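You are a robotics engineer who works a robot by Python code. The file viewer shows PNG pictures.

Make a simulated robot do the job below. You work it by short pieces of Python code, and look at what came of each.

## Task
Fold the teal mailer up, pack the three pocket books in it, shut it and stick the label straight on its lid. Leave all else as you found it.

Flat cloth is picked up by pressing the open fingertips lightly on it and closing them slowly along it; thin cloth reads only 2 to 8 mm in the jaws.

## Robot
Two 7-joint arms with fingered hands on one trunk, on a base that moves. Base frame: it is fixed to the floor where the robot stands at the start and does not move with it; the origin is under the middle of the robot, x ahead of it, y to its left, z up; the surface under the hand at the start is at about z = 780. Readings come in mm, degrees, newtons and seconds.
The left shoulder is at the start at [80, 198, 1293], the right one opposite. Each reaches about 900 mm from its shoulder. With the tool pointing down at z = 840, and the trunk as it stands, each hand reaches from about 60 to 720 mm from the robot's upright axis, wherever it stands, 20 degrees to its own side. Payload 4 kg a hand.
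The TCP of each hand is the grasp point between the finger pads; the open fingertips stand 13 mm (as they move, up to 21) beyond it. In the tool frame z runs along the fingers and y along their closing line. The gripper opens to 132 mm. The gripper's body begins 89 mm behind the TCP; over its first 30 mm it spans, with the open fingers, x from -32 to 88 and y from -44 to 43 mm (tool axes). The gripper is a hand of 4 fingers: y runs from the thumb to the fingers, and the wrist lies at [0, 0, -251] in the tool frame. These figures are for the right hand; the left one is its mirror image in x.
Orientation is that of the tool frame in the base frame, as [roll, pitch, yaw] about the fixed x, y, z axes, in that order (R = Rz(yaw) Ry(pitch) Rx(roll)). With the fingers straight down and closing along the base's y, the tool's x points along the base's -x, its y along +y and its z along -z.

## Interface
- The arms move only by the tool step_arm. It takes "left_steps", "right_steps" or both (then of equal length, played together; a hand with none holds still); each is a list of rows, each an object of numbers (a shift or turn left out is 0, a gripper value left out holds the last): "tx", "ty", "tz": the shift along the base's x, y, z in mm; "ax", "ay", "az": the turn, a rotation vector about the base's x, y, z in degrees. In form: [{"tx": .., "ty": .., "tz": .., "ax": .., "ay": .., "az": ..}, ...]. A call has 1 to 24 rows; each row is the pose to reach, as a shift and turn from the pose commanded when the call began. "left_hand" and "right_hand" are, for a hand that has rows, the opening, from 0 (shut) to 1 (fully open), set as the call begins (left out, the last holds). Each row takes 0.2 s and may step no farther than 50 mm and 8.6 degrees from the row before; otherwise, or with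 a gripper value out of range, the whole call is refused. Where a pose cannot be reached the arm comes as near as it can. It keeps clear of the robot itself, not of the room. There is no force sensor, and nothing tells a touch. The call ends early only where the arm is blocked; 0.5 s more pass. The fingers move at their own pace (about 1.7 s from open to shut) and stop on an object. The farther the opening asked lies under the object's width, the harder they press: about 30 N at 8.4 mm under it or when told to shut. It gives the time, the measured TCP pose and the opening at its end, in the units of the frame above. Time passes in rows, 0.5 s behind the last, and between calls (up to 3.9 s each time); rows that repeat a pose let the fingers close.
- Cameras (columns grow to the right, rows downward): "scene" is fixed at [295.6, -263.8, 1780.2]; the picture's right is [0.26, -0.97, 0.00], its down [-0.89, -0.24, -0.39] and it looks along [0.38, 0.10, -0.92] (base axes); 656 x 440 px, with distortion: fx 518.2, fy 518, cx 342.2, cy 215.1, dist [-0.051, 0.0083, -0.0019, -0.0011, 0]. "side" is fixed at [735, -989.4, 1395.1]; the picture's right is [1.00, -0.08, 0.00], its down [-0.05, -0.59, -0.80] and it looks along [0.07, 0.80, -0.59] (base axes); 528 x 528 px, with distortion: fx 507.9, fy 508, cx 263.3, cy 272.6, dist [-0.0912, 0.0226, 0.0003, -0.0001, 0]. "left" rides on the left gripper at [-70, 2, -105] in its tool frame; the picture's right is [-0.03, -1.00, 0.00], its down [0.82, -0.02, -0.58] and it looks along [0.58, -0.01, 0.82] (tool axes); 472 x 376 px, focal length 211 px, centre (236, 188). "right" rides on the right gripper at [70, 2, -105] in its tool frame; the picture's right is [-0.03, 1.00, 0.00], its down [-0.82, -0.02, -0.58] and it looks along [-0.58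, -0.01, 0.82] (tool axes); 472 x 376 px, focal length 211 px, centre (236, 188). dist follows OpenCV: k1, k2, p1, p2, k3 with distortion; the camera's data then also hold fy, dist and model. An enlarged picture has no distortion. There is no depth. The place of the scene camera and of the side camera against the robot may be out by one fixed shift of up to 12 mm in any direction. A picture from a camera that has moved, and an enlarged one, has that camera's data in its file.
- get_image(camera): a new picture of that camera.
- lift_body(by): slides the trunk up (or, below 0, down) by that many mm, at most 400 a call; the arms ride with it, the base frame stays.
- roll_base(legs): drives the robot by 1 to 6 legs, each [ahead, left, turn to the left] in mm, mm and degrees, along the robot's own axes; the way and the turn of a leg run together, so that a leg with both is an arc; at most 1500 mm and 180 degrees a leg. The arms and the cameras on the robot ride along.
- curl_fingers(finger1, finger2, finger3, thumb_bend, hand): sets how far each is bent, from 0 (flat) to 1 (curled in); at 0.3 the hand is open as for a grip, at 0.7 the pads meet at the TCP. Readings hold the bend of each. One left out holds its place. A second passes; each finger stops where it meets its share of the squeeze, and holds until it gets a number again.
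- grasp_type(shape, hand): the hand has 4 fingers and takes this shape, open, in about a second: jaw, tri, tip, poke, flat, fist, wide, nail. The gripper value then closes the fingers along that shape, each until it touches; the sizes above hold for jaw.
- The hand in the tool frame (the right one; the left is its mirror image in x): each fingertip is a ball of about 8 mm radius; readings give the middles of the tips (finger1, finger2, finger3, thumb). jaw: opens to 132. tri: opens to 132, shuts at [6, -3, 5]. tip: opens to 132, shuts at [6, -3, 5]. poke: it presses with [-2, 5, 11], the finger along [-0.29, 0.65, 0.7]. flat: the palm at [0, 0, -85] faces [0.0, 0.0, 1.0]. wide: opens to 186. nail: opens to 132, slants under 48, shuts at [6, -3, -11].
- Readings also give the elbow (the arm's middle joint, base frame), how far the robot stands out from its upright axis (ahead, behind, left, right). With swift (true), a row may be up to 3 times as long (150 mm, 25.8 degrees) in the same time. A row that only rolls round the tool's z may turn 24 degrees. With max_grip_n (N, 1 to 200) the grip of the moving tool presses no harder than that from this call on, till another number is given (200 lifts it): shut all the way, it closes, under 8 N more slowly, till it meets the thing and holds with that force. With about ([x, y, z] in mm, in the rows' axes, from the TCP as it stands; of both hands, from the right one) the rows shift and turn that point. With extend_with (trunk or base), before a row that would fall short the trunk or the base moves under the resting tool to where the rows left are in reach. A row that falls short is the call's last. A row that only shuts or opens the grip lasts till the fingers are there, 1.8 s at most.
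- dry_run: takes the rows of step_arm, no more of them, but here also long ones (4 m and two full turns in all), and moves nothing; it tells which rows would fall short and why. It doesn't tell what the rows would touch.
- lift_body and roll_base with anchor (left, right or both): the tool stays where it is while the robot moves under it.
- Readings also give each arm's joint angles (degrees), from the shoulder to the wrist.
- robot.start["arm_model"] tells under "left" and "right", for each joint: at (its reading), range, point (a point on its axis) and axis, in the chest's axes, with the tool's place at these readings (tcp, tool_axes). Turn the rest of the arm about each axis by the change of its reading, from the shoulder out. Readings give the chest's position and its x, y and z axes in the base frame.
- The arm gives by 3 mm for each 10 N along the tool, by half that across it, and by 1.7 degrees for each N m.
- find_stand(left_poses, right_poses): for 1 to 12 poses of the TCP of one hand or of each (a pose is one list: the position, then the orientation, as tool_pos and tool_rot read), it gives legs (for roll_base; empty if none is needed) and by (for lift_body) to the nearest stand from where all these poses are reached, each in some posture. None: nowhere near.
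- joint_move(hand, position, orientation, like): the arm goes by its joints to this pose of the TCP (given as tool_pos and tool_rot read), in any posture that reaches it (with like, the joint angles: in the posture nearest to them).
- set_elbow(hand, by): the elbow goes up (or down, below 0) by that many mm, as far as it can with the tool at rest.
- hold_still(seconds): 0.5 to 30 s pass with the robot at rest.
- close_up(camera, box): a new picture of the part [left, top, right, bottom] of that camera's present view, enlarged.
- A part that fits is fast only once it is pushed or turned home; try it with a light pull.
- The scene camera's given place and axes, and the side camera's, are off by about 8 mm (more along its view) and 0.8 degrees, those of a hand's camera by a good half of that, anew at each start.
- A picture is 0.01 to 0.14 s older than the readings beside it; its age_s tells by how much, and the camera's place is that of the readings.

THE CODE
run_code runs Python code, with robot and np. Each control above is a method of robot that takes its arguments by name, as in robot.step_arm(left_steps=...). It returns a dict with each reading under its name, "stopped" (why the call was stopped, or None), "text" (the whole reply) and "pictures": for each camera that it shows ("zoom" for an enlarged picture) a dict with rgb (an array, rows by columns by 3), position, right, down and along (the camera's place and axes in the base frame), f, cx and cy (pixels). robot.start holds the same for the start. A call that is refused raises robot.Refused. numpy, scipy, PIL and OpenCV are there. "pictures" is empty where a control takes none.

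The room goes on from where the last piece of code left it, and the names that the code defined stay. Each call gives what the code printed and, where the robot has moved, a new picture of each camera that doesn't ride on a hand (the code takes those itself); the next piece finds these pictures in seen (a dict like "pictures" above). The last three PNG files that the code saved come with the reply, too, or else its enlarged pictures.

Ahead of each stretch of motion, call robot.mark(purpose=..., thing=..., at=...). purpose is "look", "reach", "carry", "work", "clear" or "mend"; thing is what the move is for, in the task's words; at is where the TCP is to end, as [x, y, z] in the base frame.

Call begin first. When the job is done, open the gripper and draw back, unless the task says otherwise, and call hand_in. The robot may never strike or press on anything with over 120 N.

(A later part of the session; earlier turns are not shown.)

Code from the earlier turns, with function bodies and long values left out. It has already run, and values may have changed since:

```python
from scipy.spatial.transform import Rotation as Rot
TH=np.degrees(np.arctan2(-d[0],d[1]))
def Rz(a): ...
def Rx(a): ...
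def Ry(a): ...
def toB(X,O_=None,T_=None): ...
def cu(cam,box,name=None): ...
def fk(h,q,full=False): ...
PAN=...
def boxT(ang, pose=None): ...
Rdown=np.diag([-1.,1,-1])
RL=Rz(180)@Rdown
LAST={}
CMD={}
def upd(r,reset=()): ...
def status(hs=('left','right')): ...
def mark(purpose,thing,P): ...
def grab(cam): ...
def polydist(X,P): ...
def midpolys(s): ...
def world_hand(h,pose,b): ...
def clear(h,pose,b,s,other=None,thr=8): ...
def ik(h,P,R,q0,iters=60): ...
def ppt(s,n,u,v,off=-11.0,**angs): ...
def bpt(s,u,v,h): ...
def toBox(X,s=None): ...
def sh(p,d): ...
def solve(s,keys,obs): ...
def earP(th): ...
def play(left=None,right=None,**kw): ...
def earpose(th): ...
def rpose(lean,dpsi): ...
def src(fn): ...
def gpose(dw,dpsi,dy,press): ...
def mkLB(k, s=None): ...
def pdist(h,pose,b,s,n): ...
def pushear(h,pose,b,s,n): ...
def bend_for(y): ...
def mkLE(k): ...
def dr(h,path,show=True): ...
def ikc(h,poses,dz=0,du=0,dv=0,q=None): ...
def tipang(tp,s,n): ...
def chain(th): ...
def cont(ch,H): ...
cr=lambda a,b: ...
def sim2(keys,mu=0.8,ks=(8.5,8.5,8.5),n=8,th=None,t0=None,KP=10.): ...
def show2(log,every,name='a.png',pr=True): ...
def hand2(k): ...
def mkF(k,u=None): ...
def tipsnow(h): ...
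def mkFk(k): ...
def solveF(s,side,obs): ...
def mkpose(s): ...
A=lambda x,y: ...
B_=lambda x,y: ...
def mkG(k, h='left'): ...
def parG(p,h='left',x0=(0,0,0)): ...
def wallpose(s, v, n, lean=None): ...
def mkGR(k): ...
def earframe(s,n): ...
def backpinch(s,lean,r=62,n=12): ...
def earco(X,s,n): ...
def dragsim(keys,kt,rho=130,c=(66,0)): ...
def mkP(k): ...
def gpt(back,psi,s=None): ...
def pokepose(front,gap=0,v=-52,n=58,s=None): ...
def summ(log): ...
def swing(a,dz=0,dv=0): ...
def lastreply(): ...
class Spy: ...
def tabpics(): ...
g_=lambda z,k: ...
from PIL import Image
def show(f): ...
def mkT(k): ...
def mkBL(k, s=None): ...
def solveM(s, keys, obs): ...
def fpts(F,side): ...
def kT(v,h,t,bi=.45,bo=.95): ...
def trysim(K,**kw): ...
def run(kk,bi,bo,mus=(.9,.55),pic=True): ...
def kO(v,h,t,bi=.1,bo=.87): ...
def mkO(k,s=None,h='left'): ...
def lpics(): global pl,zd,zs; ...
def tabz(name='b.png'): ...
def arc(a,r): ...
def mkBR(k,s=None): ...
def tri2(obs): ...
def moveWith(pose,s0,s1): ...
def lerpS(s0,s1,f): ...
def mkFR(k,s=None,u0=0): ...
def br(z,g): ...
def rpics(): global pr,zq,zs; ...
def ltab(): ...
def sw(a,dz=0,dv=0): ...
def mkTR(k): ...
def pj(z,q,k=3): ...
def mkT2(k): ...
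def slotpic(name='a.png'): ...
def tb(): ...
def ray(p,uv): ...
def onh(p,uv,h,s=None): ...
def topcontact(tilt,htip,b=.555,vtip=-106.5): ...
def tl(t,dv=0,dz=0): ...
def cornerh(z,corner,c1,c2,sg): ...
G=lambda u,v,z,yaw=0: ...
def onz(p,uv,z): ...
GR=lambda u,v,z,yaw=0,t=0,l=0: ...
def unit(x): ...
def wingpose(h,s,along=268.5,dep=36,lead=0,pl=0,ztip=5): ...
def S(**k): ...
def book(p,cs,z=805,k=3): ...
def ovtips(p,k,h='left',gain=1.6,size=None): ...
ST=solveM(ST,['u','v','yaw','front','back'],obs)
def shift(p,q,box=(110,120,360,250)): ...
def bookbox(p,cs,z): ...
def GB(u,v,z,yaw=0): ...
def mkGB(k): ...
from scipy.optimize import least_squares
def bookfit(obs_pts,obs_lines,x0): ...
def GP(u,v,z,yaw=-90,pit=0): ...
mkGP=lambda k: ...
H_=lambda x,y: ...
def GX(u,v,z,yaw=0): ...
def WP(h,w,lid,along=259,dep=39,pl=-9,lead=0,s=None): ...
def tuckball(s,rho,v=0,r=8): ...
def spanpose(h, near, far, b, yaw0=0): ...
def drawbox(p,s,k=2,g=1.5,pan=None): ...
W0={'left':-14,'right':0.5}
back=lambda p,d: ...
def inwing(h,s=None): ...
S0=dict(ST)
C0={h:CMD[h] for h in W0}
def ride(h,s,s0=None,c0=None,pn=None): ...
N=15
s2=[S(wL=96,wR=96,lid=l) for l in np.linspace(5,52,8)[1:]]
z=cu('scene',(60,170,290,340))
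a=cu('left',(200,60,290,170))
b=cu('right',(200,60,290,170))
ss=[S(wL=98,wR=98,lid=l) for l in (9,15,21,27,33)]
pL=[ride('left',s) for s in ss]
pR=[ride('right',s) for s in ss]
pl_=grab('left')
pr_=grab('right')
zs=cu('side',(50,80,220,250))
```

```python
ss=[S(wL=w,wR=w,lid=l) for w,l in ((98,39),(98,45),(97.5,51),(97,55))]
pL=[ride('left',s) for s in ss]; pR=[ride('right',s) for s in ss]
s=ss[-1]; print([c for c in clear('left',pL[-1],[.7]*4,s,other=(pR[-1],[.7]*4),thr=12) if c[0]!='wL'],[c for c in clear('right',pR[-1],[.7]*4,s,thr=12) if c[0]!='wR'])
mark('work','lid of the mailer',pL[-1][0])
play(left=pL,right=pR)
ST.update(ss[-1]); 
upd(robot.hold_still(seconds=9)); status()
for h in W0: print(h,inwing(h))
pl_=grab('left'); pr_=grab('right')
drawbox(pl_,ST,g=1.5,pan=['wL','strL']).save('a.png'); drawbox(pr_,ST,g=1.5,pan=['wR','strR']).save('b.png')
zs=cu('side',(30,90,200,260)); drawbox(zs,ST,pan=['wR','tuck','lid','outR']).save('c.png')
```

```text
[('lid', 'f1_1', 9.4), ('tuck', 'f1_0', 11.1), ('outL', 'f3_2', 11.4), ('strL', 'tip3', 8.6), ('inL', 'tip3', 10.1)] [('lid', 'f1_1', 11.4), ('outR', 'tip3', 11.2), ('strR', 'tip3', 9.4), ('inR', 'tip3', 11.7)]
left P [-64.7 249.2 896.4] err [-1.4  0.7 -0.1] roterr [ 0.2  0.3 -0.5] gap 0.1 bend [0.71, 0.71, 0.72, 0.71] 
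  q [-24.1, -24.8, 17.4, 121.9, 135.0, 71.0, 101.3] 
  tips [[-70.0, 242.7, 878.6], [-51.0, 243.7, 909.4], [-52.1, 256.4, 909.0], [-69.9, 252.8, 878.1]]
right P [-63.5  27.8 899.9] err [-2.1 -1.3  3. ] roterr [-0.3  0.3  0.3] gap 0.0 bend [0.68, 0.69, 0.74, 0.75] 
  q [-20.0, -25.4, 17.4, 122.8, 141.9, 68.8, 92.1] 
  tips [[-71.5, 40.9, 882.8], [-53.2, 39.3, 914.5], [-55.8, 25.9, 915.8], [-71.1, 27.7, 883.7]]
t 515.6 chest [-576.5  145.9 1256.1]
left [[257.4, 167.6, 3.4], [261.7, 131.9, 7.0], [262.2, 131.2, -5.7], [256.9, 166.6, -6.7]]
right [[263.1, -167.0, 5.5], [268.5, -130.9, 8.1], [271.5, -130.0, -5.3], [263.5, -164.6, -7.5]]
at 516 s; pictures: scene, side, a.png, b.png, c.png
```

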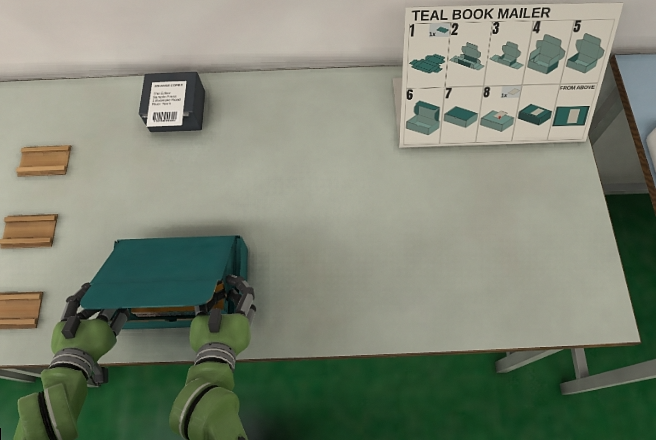

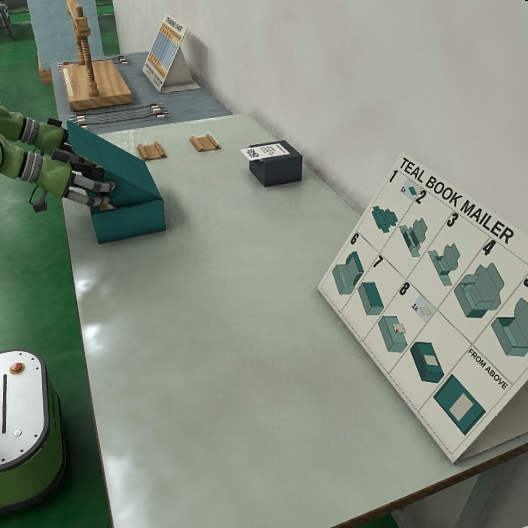

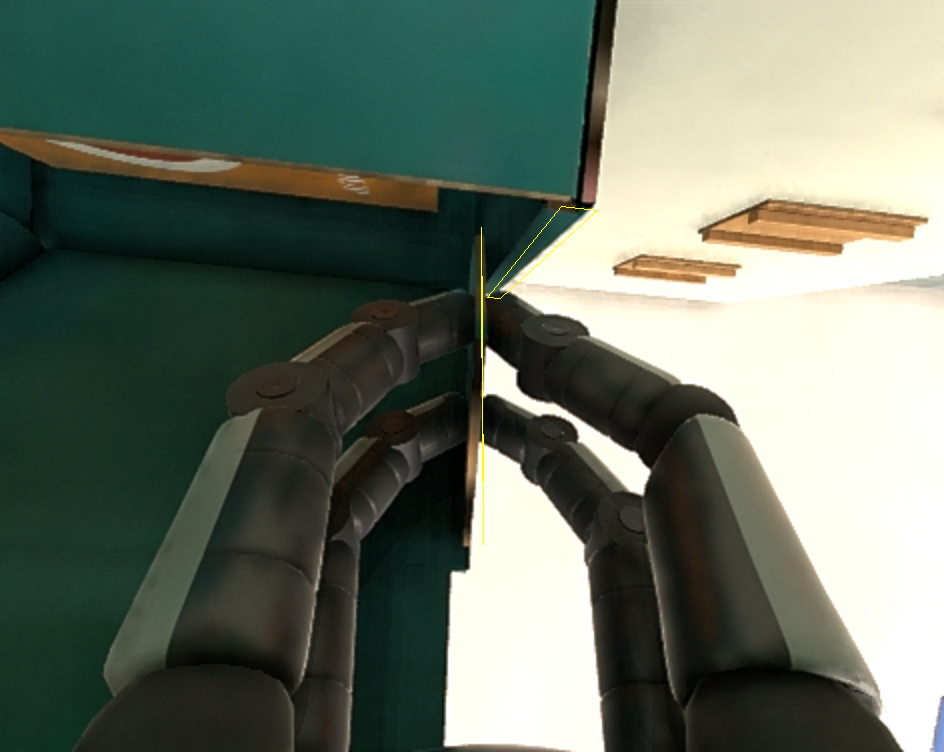

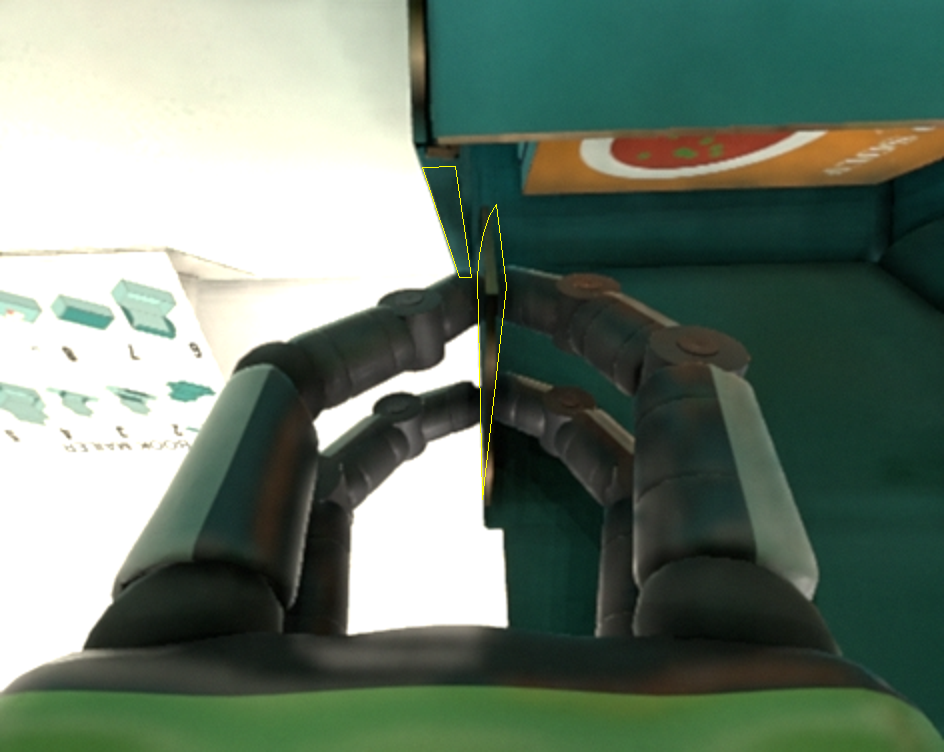

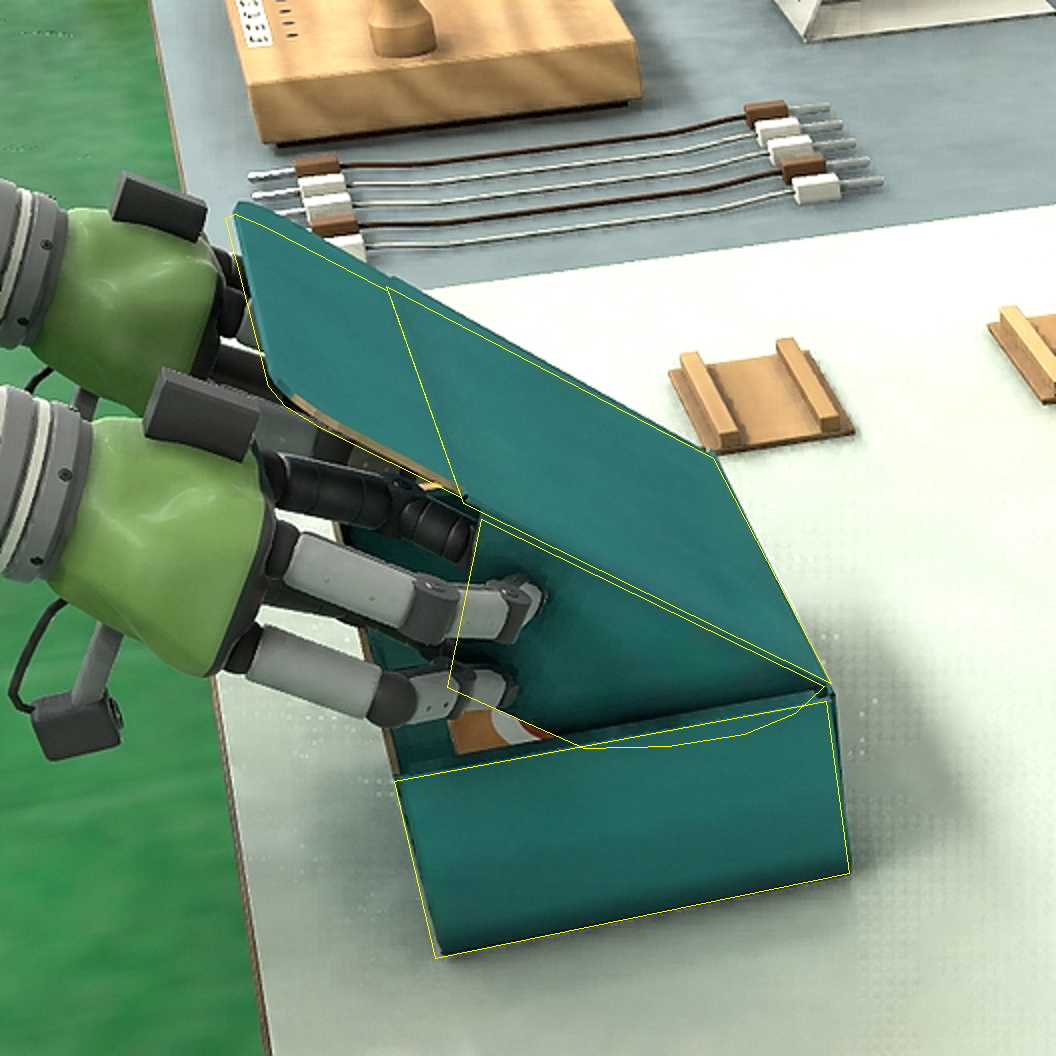

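```python
mark('clear','lid wings of the mailer',CMD['left'][0])
upd(robot.curl_fingers(finger1=.63,finger2=.63,finger3=.63,thumb_bend=.63,hand='right'))
play(left=[back(CMD['left'],1.0)],left_hand=24/186)
status()
zs=cu('side',(30,90,200,260)); drawbox(zs,ST,pan=['wR','tuck','lid','outR']).save('c.png')
pl_=grab('left'); pr_=grab('right')
drawbox(pl_,ST,g=1.5,pan=['wL','strL']).save('a.png'); drawbox(pr_,ST,g=1.5,pan=['wR','strR']).save('b.png')
```

```text
left P [-64.  248.8 898.7] err [0.2 0.4 1.7] roterr [ 0.1  0.  -0. ] gap 23.9 bend [0.63, 0.63, 0.63, 0.62] 
  q [-24.1, -25.0, 17.4, 122.1, 135.0, 70.9, 101.6] 
  tips [[-67.5, 227.6, 882.2], [-47.9, 230.7, 912.2], [-52.0, 270.6, 910.0], [-70.1, 266.8, 878.9]]
right P [-63.3  25.8 896.8] err [-1.9 -3.2 -0.1] roterr [-0.2  0.3  0.1] gap 24.7 bend [0.63, 0.63, 0.63, 0.63] 
  q [-20.0, -25.3, 17.2, 122.6, 141.8, 68.3, 92.6] 
  tips [[-68.4, 46.3, 878.8], [-50.0, 45.4, 909.4], [-50.0, 5.5, 909.6], [-67.6, 6.1, 878.8]]
t 519.5 chest [-576.3  145.7 1256.1]
at 520 s; pictures: scene, side, c.png, a.png, b.png
```

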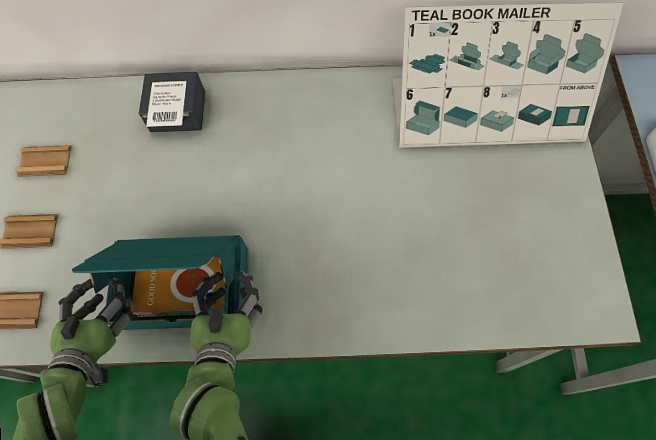

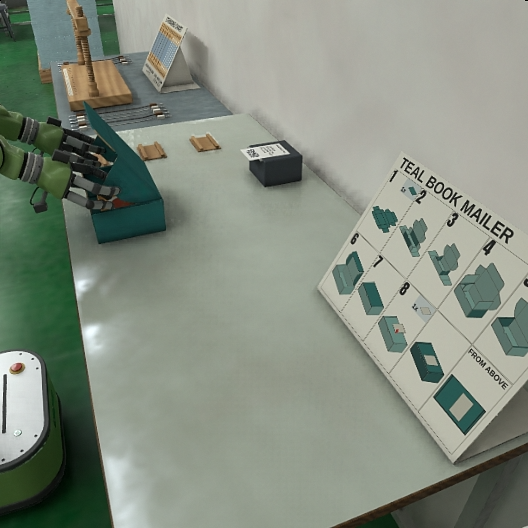

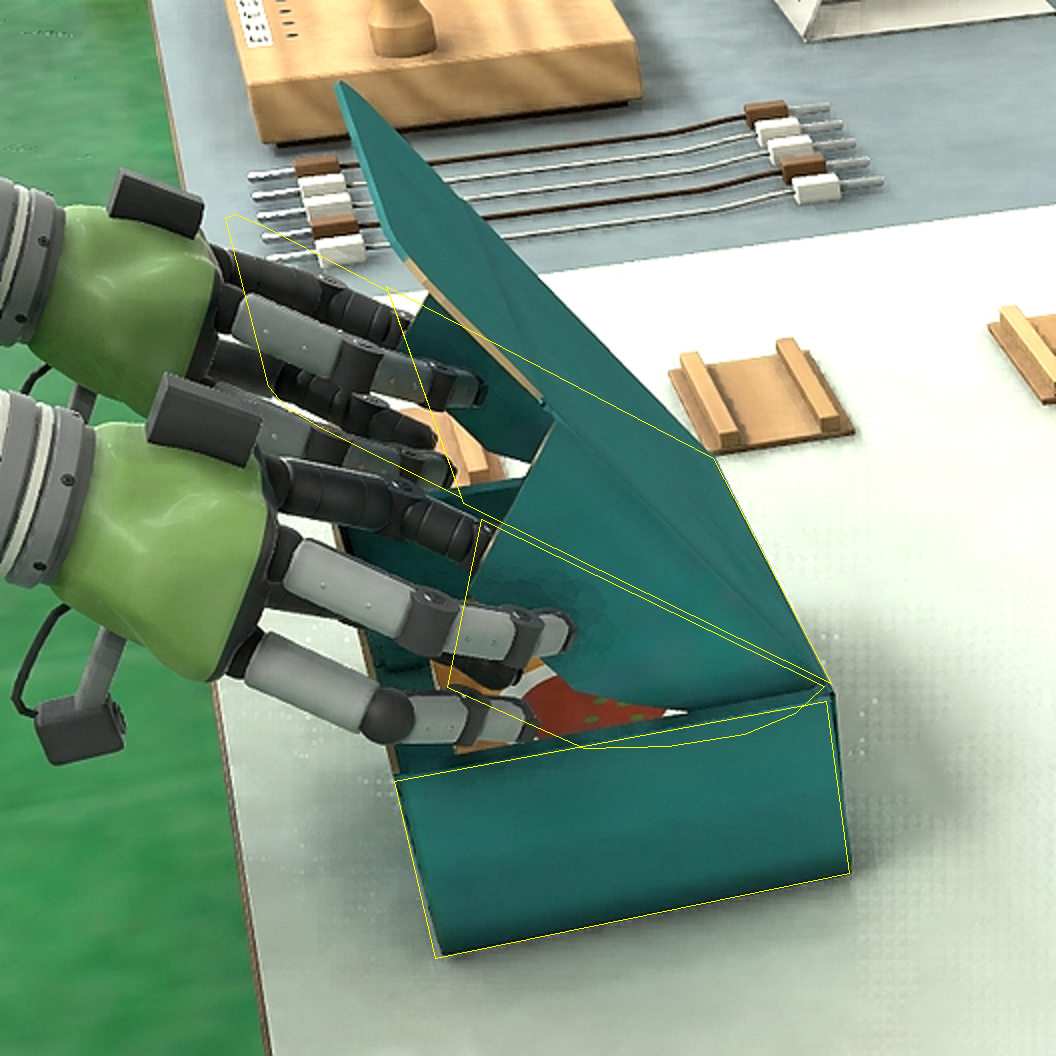

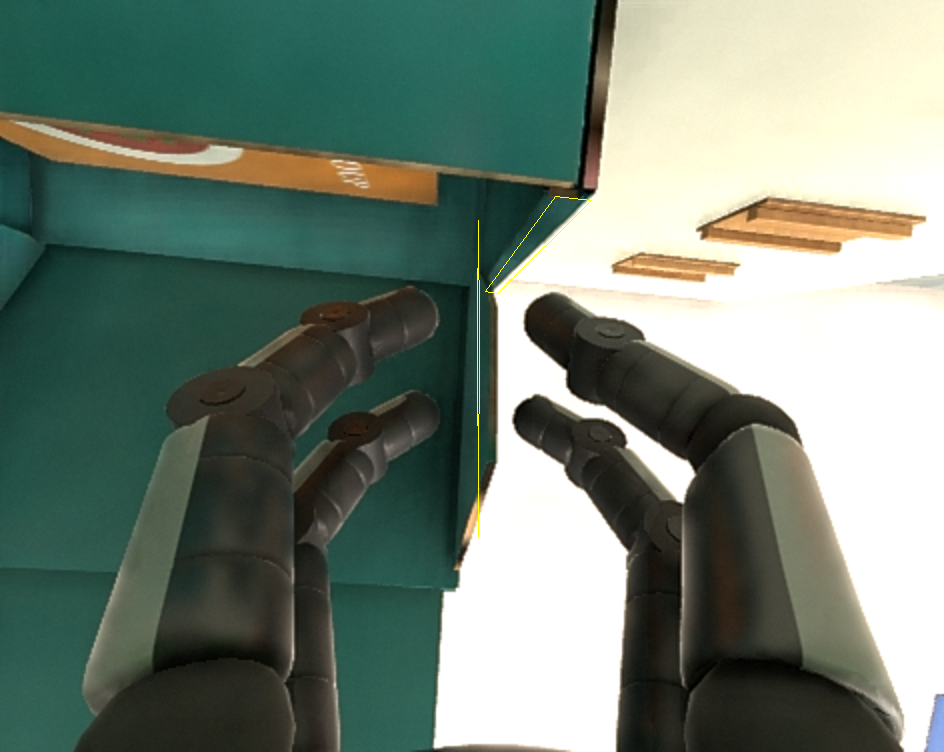

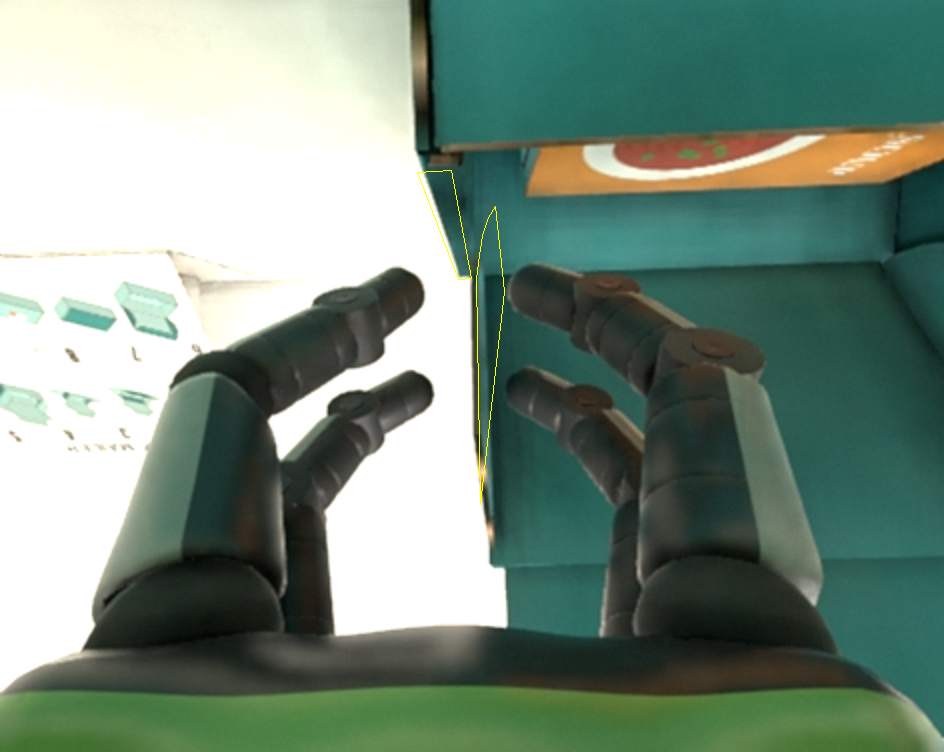

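```python
z=cu('scene',(55,210,275,350)); br(z,1.6).resize((1312,888),Image.BICUBIC).save('a.png')
a=cu('left',(200,90,290,200)); br(a,2.2).resize((944,752),Image.BICUBIC).save('b.png')
b=cu('side',(105,165,175,225)); br(b,2.0).resize((1056,1056),Image.BICUBIC).save('c.png')
ob=[(zs,B_(553,420),'wR',296,-110.7,-1.5),(zs,B_(548,402),'lid',303.5,-110.7,-1.5),(zs,B_(408,259),'tuck',355,-105,-1.5),(zs,B_(343,81),'tuck',372,88,-1.5),(zs,B_(577,691),'wR',218.5,-176.2,-1.5),(zs,B_(441,953),'base',-78,-123.5,-1.5),(zs,B_(848,874),'base',78,-123.5,-1.5)]
s1=solveM(S(lid=35,wR=87),['u','lid','wR','tuck'],ob)
```

```text
{'u': -37.2, 'lid': 36.2, 'wR': 86.6, 'tuck': 0.1} res [ 3.2  1.4 -0.6  0.6 14.4 14.  -3.4 -0.8 -2.4  1.3 -5.6  6.5 -3.2  3.9]
at 520 s; pictures: a.png, b.png, c.png
```

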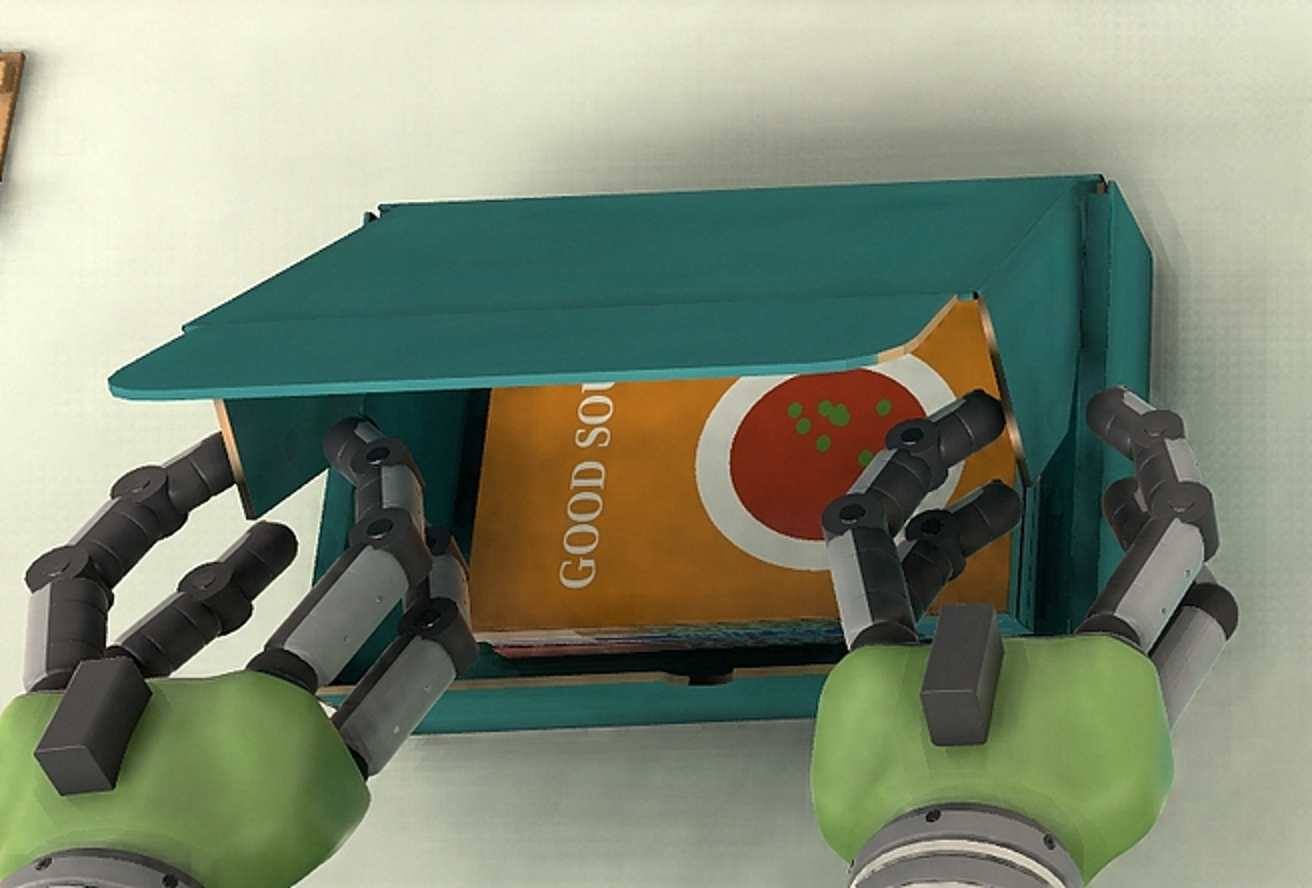

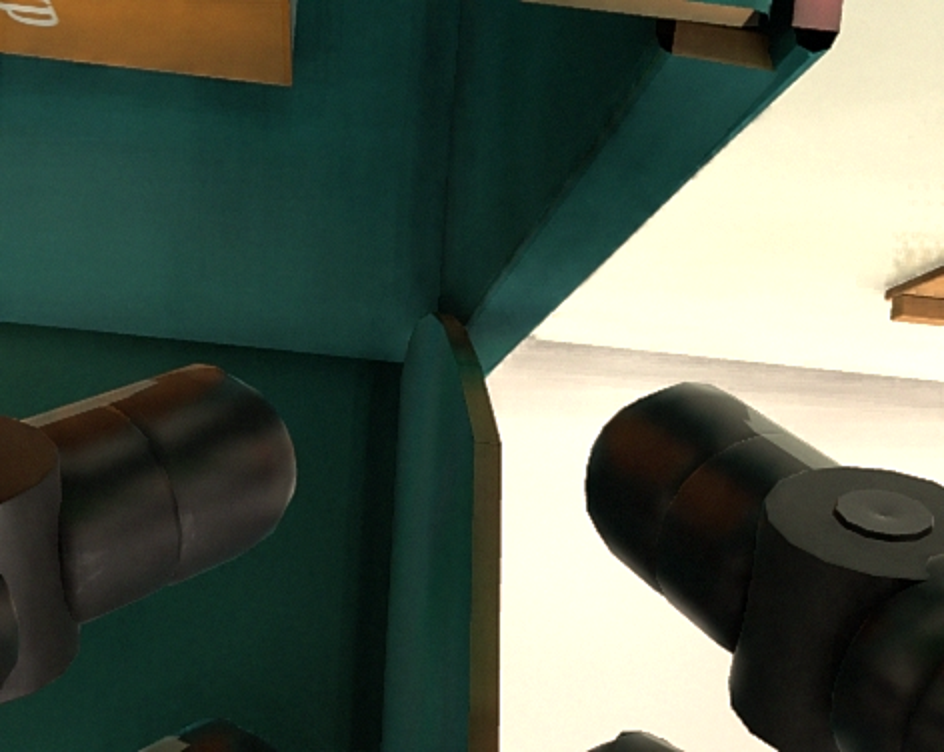

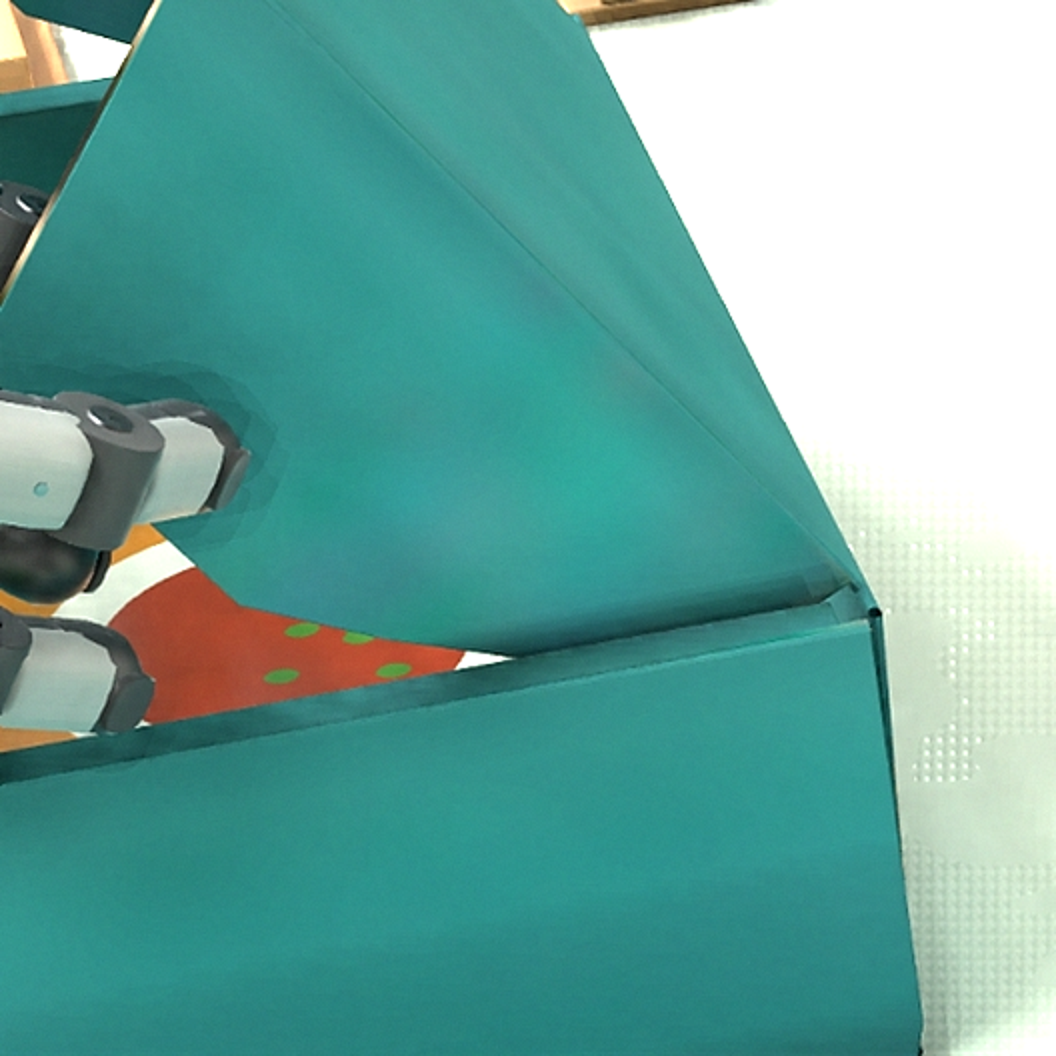

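```python
ob=[(zs,B_(553,420),'wR',296,-110.7,-1.5),(zs,B_(548,402),'lid',303.5,-110.7,-1.5),(zs,B_(343,81),'tuck',372,88,-1.5),(zs,B_(577,691),'wR',218.5,-176.2,-1.5),(zs,B_(441,953),'base',-78,-123.5,-1.5),(zs,B_(848,874),'base',78,-123.5,-1.5),
(z,B_(184,327),'lid',303.5,110.7,-1.5),(z,B_(977,293),'lid',303.5,-110.7,-1.5),(z,B_(1027,487),'wR',273.6,-176.2,0),(z,B_(251,519),'wL',273.6,176.2,0),(z,B_(1153,253),'base',78,-123.5,-1.5),(z,B_(1102,175),'back',152.5,-119,-1.5),(z,B_(380,205),'back',152.5,119,-1.5)]
s1=solveM(S(lid=36,wR=87,wL=87),['u','v','yaw','back','lid','wR','wL','tuck'],ob)
drawbox(z,s1,pan=['lid','tuck','wL','wR','strL','strR','front','outR']).save('a.png'); drawbox(zs,s1,pan=['lid','tuck','wL','wR','strR','front','outR']).save('b.png')
print(PAN['back'],PAN['front'])
```

```text
{'u': -30.8, 'v': 144.0, 'yaw': 0.3, 'back': 89.1, 'lid': 34.6, 'wR': 87.1, 'wL': 87.9, 'tuck': -1.8} res [ 2.6  1.8 -1.4  1.1 -0.8 -1.  -0.5  0.8  1.3  2.7  3.   1.1 -1.5 -0.9 -1.3 -0.1 -0.2  0.1  0.   0.2  1.3  3.4 -0.   0.1 -1.2 -0.2]
('base', (78, 0), (0, -1), [(78, -118.6), (152.5, -118.6), (152.5, 118.6), (78, 118.6)]) ('base', (-78, 0), (0, 1), [(-78, -118.6), (-152, -118.6), (-152, 118.6), (-78, 118.6)])
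at 520 s; pictures: a.png, b.png
```

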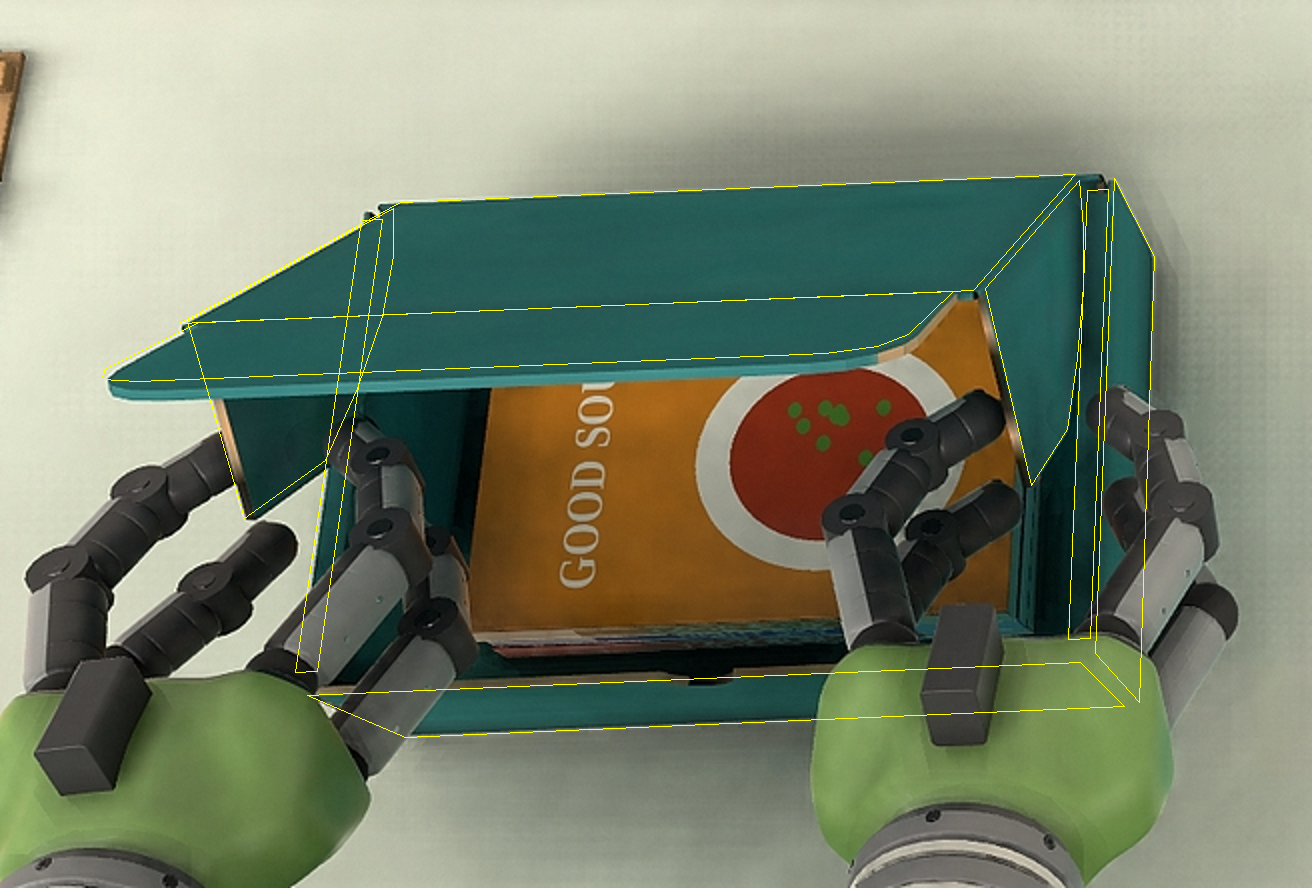

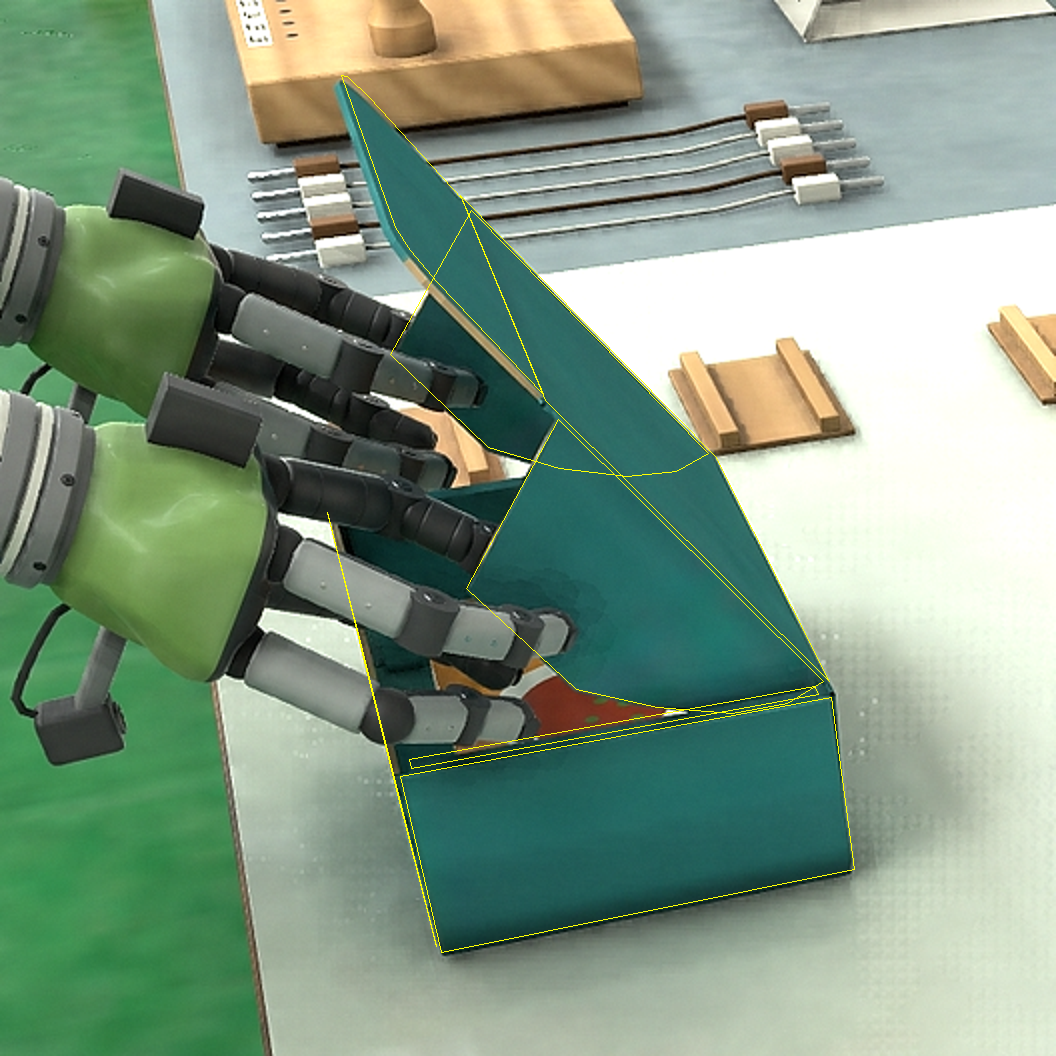

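```python
ST.update(u=-32.0,v=143.3,yaw=0.3,back=88.4,lid=35.3,tuck=0,wL=87,wR=87,front=89)
def RP(u,v,z,yaw=90,p=0,roll=0): return (np.array([u,v,z],float),Rx(roll)@Ry(-p)@Rz(yaw)@Rdown)
mkRP=lambda k:RP(*k)
def parRP(P,x0=(90,30,0)): return tuple(P[0])+tuple(least_squares(lambda x:Rot.from_matrix(RP(0,0,0,*x)[1].T@P[1]).as_rotvec(),x0).x)
def tpinch(s,p,rho=60.5,v=-8,zt=3):
    c=ppt(s,'tuck',303.5+rho,v,-1.5); R=Rz(s['yaw'])@Ry(-p)@Rz(90)@Rdown; return (c-R@[0,0,zt],R)
# backstop
bs=mkG((*bpt(ST,110,52,52),0.3,58,-2),'left'); print(bs[0],bs[1].round(2))
for du in (0,-2,-4): print(du,clear('left',sh(bs,(du,0,0)),[.63]*4,ST,thr=12))
ikc('left',[sh(bs,(5,120,20)),bs],q=np.array([0,40,20,40,120,120,0.]))
fold=[(35.3,0,34),(38,6,48),(39,20,62),(38,40,74),(36.5,65,80),(35,90,82)]
ps=[back(tpinch(ST,34),30)]+[tpinch(S(lid=l,tuck=t),p) for l,t,p in fold]
ikc('right',ps)
for (l,t,p),P in zip(fold,ps[1:]): print(l,t,clear('right',P,[.7]*4,S(lid=l,tuck=t),other=(bs,[.63]*4),thr=15))
```

```text
[ 77.73 195.88 835.  ] [[ 1.    0.    0.04]
 [ 0.03 -0.53 -0.85]
 [ 0.02  0.85 -0.53]]
0 [('back', 'f3_0', -2.9), ('lid', 'f0_2', 0.9), ('beL', 'f3_0', -1.8), ('outL', 'f3_0', -0.9), ('strL', 'f3_0', 8.1), ('inL', 'f3_0', 5.4), ('wL', 'cam', 6.8)]
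-2 [('back', 'f3_0', -4.9), ('lid', 'f0_2', -1.1), ('beL', 'f3_0', -3.8), ('outL', 'f3_0', -2.9), ('strL', 'f3_0', 6.7), ('inL', 'f3_0', 3.4), ('wL', 'cam', 6.7)]
-4 [('back', 'f3_0', -6.9), ('lid', 'f0_2', -3.0), ('beL', 'f3_0', -5.7), ('outL', 'f3_0', -4.8), ('strL', 'f3_0', 5.4), ('inL', 'f3_0', 1.5), ('wL', 'cam', 6.6)]
  [ 83. 316. 855.] [ 16.  53. -12.  58. 164. 149.  24.] 57.9 15.1 elbow [-236.  419. 1052.]
  [ 78. 196. 835.] [  3.  48. -12.  69. 164. 141.  42.] 62.8 22.7 elbow [-244.  354. 1029.]
  [ -86.  135. 1062.] [-35. -19.  81.  79. 102. 145. -36.] 0.0 0.0 elbow [-406.   11. 1052.]
  [ -70.  135. 1037.] [-33. -18.  78.  78. 110. 137. -30.] 0.0 0.0 elbow [-404.    9. 1043.]
  [ -83.  135. 1027.] [-40. -26.  65.  98. 113. 117. -14.] 0.0 0.0 elbow [-452.  -15.  997.]
  [ -96.  135. 1013.] [-46. -26.  42. 116. 110.  98.   3.] 0.0 0.0 elbow [-493.  -47.  954.]
  [-103.  135.  996.] [-51. -30.  32. 118. 104.  79.  24.] 0.0 0.0 elbow [-525.  -84.  944.]
  [-101.  135.  973.] [-51. -28.  23. 116.  98.  69.  38.] 0.0 0.0 elbow [-535.  -98.  938.]
  [-89. 135. 952.] [-50. -25.  18. 114.  96.  64.  45.] 0.0 0.0 elbow [-536.  -96.  933.]
35.3 0 [('tuck', 'tip0', -1.5)]
38 6 [('tuck', 'tip1', -1.7)]
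39 20 [('tuck', 'tip0', -1.7)]
38 40 [('tuck', 'tip3', -1.6)]
36.5 65 [('tuck', 'tip3', -2.7)]
35 90 [('tuck', 'tip2', -4.8)]
at 520 s; pictures: none, as the robot has not moved
```

```python
def LP(u,v,z,yaw=-90,p=0,roll=0): return (np.array([u,v,z],float),Rx(-roll)@Ry(-p)@Rz(yaw)@RL)
mkLP=lambda k:LP(*k)
def parLP(P,x0=(-90,30,0)): return tuple(P[0])+tuple(least_squares(lambda x:Rot.from_matrix(LP(0,0,0,*x)[1].T@P[1]).as_rotvec(),x0).x)
def armpts(h,pose,q0):
    c=toB(LAST['chest position']); Rc=Rz(TH).T@np.array(LAST['chest axes']).T
    q,ep,er=ik(h,Rc.T@(pose[0]-c),Rc.T@pose[1],np.array(q0,float),80); P=fk(h,q,True)[2]@Rc.T+c
    return q,ep,np.vstack([np.linspace(P[i],P[i+1],6) for i in (2,3,4,5)])
for p,roll,vv in((20,25,22),(22,30,25),(15,25,22),(25,35,25)):
    b=[.63]*4; P=LP(120,ST['v']+vv,822,-90+ST['yaw'],p,roll)
    for it in range(4):
        d=min(x[2] for x in clear('left',P,b,ST,thr=99) if x[0] in('back','lid')); P=sh(P,(-d,0,0))
    q,ep,A=armpts('left',P,[0,40,20,40,120,120,-50])
    X,r,lb=world_hand('right',ps[0],[.63]*4); dd=(np.linalg.norm(X[:,None]-A[None],axis=2)-r[:,None]).min()
    print(p,roll,P[0].round(1),clear('left',P,b,S(lid=28),thr=16),'\n   ',q.round(0),round(ep,1),'arm to right hand',round(dd), 'forearm',A[[6,12,18]].round(0).tolist())
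    X,r,lb=world_hand('left',P,b); i=np.argsort([toBox(x)[0]-rr+1000*(x[2]>860) for x,rr in zip(X,r)])[:3]; print('    ',[(lb[j],toBox(X[j]).round(0).tolist()) for j in i])
```

```text
20 25 [121.1 165.3 822. ] [('back', 'f1_0', -0.0), ('lid', 'f1_0', 1.1), ('tuck', 'wrist', 12.3), ('wL', 'wrist', 15.7)] 
    [-11.  43. -12.  74. 164.  98. -12.] 9.4 arm to right hand 104 forearm [[-270.0, 299.0, 1007.0], [-168.0, 280.0, 998.0], [29.0, 242.0, 1052.0]]
     [('f0_0', [94.0, 47.0, 53.0]), ('f1_0', [94.0, 15.0, 68.0]), ('f0_0', [95.0, 51.0, 60.0])]
22 30 [121.9 168.3 822. ] [('table', 'tip0', 14.7), ('back', 'f1_0', 0.0), ('lid', 'f1_0', 0.9), ('tuck', 'wrist', 9.2), ('wL', 'palm', 6.6)] 
    [-11.  41. -12.  78. 164.  98. -10.] 15.4 arm to right hand 105 forearm [[-279.0, 301.0, 999.0], [-177.0, 282.0, 993.0], [18.0, 244.0, 1053.0]]
     [('f0_0', [94.0, 51.0, 49.0]), ('f1_0', [94.0, 19.0, 67.0]), ('f0_0', [95.0, 55.0, 56.0])]
15 25 [119.  165.3 822. ] [('back', 'f1_0', 0.0), ('lid', 'f1_0', 0.4)] 
    [-10.  46. -12.  69. 164. 102. -16.] 10.3 arm to right hand 109 forearm [[-254.0, 300.0, 1022.0], [-153.0, 282.0, 1010.0], [46.0, 246.0, 1058.0]]
     [('f0_0', [94.0, 50.0, 57.0]), ('f1_0', [94.0, 17.0, 73.0]), ('f0_0', [96.0, 53.0, 65.0])]
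25 35 [125.2 168.3 822. ] [('table', 'tip0', 13.2), ('back', 'f1_0', 2.4), ('lid', 'palm', -4.0), ('tuck', 'wrist', 8.0), ('wL', 'palm', -2.6)] 
    [-11.  38. -12.  82. 164.  95.  -5.] 20.6 arm to right hand 98 forearm [[-290.0, 301.0, 990.0], [-188.0, 280.0, 986.0], [5.0, 241.0, 1051.0]]
     [('f0_0', [96.0, 49.0, 44.0]), ('f1_0', [96.0, 20.0, 64.0]), ('f0_0', [97.0, 54.0, 51.0])]
at 520 s; pictures: none, as the robot has not moved
```

```python
for p,roll,vv in((18,18,25),(18,14,25),(10,18,25),(10,14,25),(5,18,25),(18,8,25)):
    b=[.63]*4; P=LP(120,ST['v']+vv,822,-90+ST['yaw'],p,roll)
    for it in range(4):
        d=min(x[2] for x in clear('left',P,b,ST,thr=99) if x[0] in('back','lid')); P=sh(P,(-d,0,0))
    q,ep,A=armpts('left',P,[0,40,20,40,120,120,-50])
    dd=[]
    for Q in ps[:3]:
        X,r,lb=world_hand('right',sh(Q,(0,-7,0)),[.63]*4); dd.append(round((np.linalg.norm(X[:,None]-A[None],axis=2)-r[:,None]).min()))
    dl={n:round(polydist(A,Pn).min()) for n,Pn in midpolys(ST).items() if n in('lid','tuck','wL')}
    print(p,roll,P[0].round(1),clear('left',P,b,S(lid=28),thr=16),'\n   ',q.round(0),round(ep,1),'arm to right hand',dd,dl, 'forearm',A[[6,12,18]].round(0).tolist())
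```

```text
18 18 [120.3 168.3 822. ] [('back', 'f1_0', -0.0), ('lid', 'f1_0', 1.5)] 
    [-10.  43.  -6.  66. 164.  97. -15.] 0.0 arm to right hand [113, 104, 107] {'lid': 48, 'tuck': 22, 'wL': 55} forearm [[-258.0, 298.0, 1019.0], [-157.0, 279.0, 1005.0], [42.0, 242.0, 1049.0]]
18 14 [120.3 168.3 822. ] [('back', 'f1_0', -0.0), ('lid', 'f1_0', 1.5)] 
    [-12.  41.  -2.  63. 159.  98. -15.] 0.0 arm to right hand [99, 90, 94] {'lid': 52, 'tuck': 12, 'wL': 61} forearm [[-256.0, 291.0, 1024.0], [-156.0, 269.0, 1009.0], [42.0, 226.0, 1054.0]]
10 18 [116.2 168.3 822. ] [('back', 'f1_0', 0.0), ('lid', 'f1_0', 0.1)] 
    [-10.  49.  -5.  53. 164. 102. -20.] 0.0 arm to right hand [116, 110, 112] {'lid': 59, 'tuck': 27, 'wL': 67} forearm [[-230.0, 297.0, 1051.0], [-130.0, 280.0, 1029.0], [72.0, 245.0, 1057.0]]
10 14 [116.3 168.3 822. ] [('back', 'f1_0', 0.0), ('lid', 'f1_0', 0.1)] 
    [-11.  49.  -3.  52. 160. 103. -19.] 0.0 arm to right hand [103, 96, 99] {'lid': 63, 'tuck': 24, 'wL': 70} forearm [[-229.0, 289.0, 1056.0], [-129.0, 269.0, 1034.0], [72.0, 228.0, 1062.0]]
5 18 [113.1 168.3 822. ] [('back', 'f0_0', 0.0), ('lid', 'f0_0', 1.2)] 
    [ -9.  58. -12.  48. 164. 104. -22.] 1.0 arm to right hand [117, 111, 114] {'lid': 69, 'tuck': 32, 'wL': 76} forearm [[-213.0, 295.0, 1075.0], [-114.0, 279.0, 1046.0], [90.0, 245.0, 1061.0]]
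18 8 [120.3 168.3 822. ] [('back', 'f1_0', 0.0), ('lid', 'f1_0', 1.4)] 
    [-14.  42.  -1.  61. 152.  99. -14.] 0.0 arm to right hand [79, 69, 74] {'lid': 57, 'tuck': 7, 'wL': 73} forearm [[-253.0, 279.0, 1030.0], [-154.0, 253.0, 1015.0], [42.0, 202.0, 1059.0]]
at 520 s; pictures: none, as the robot has not moved
```

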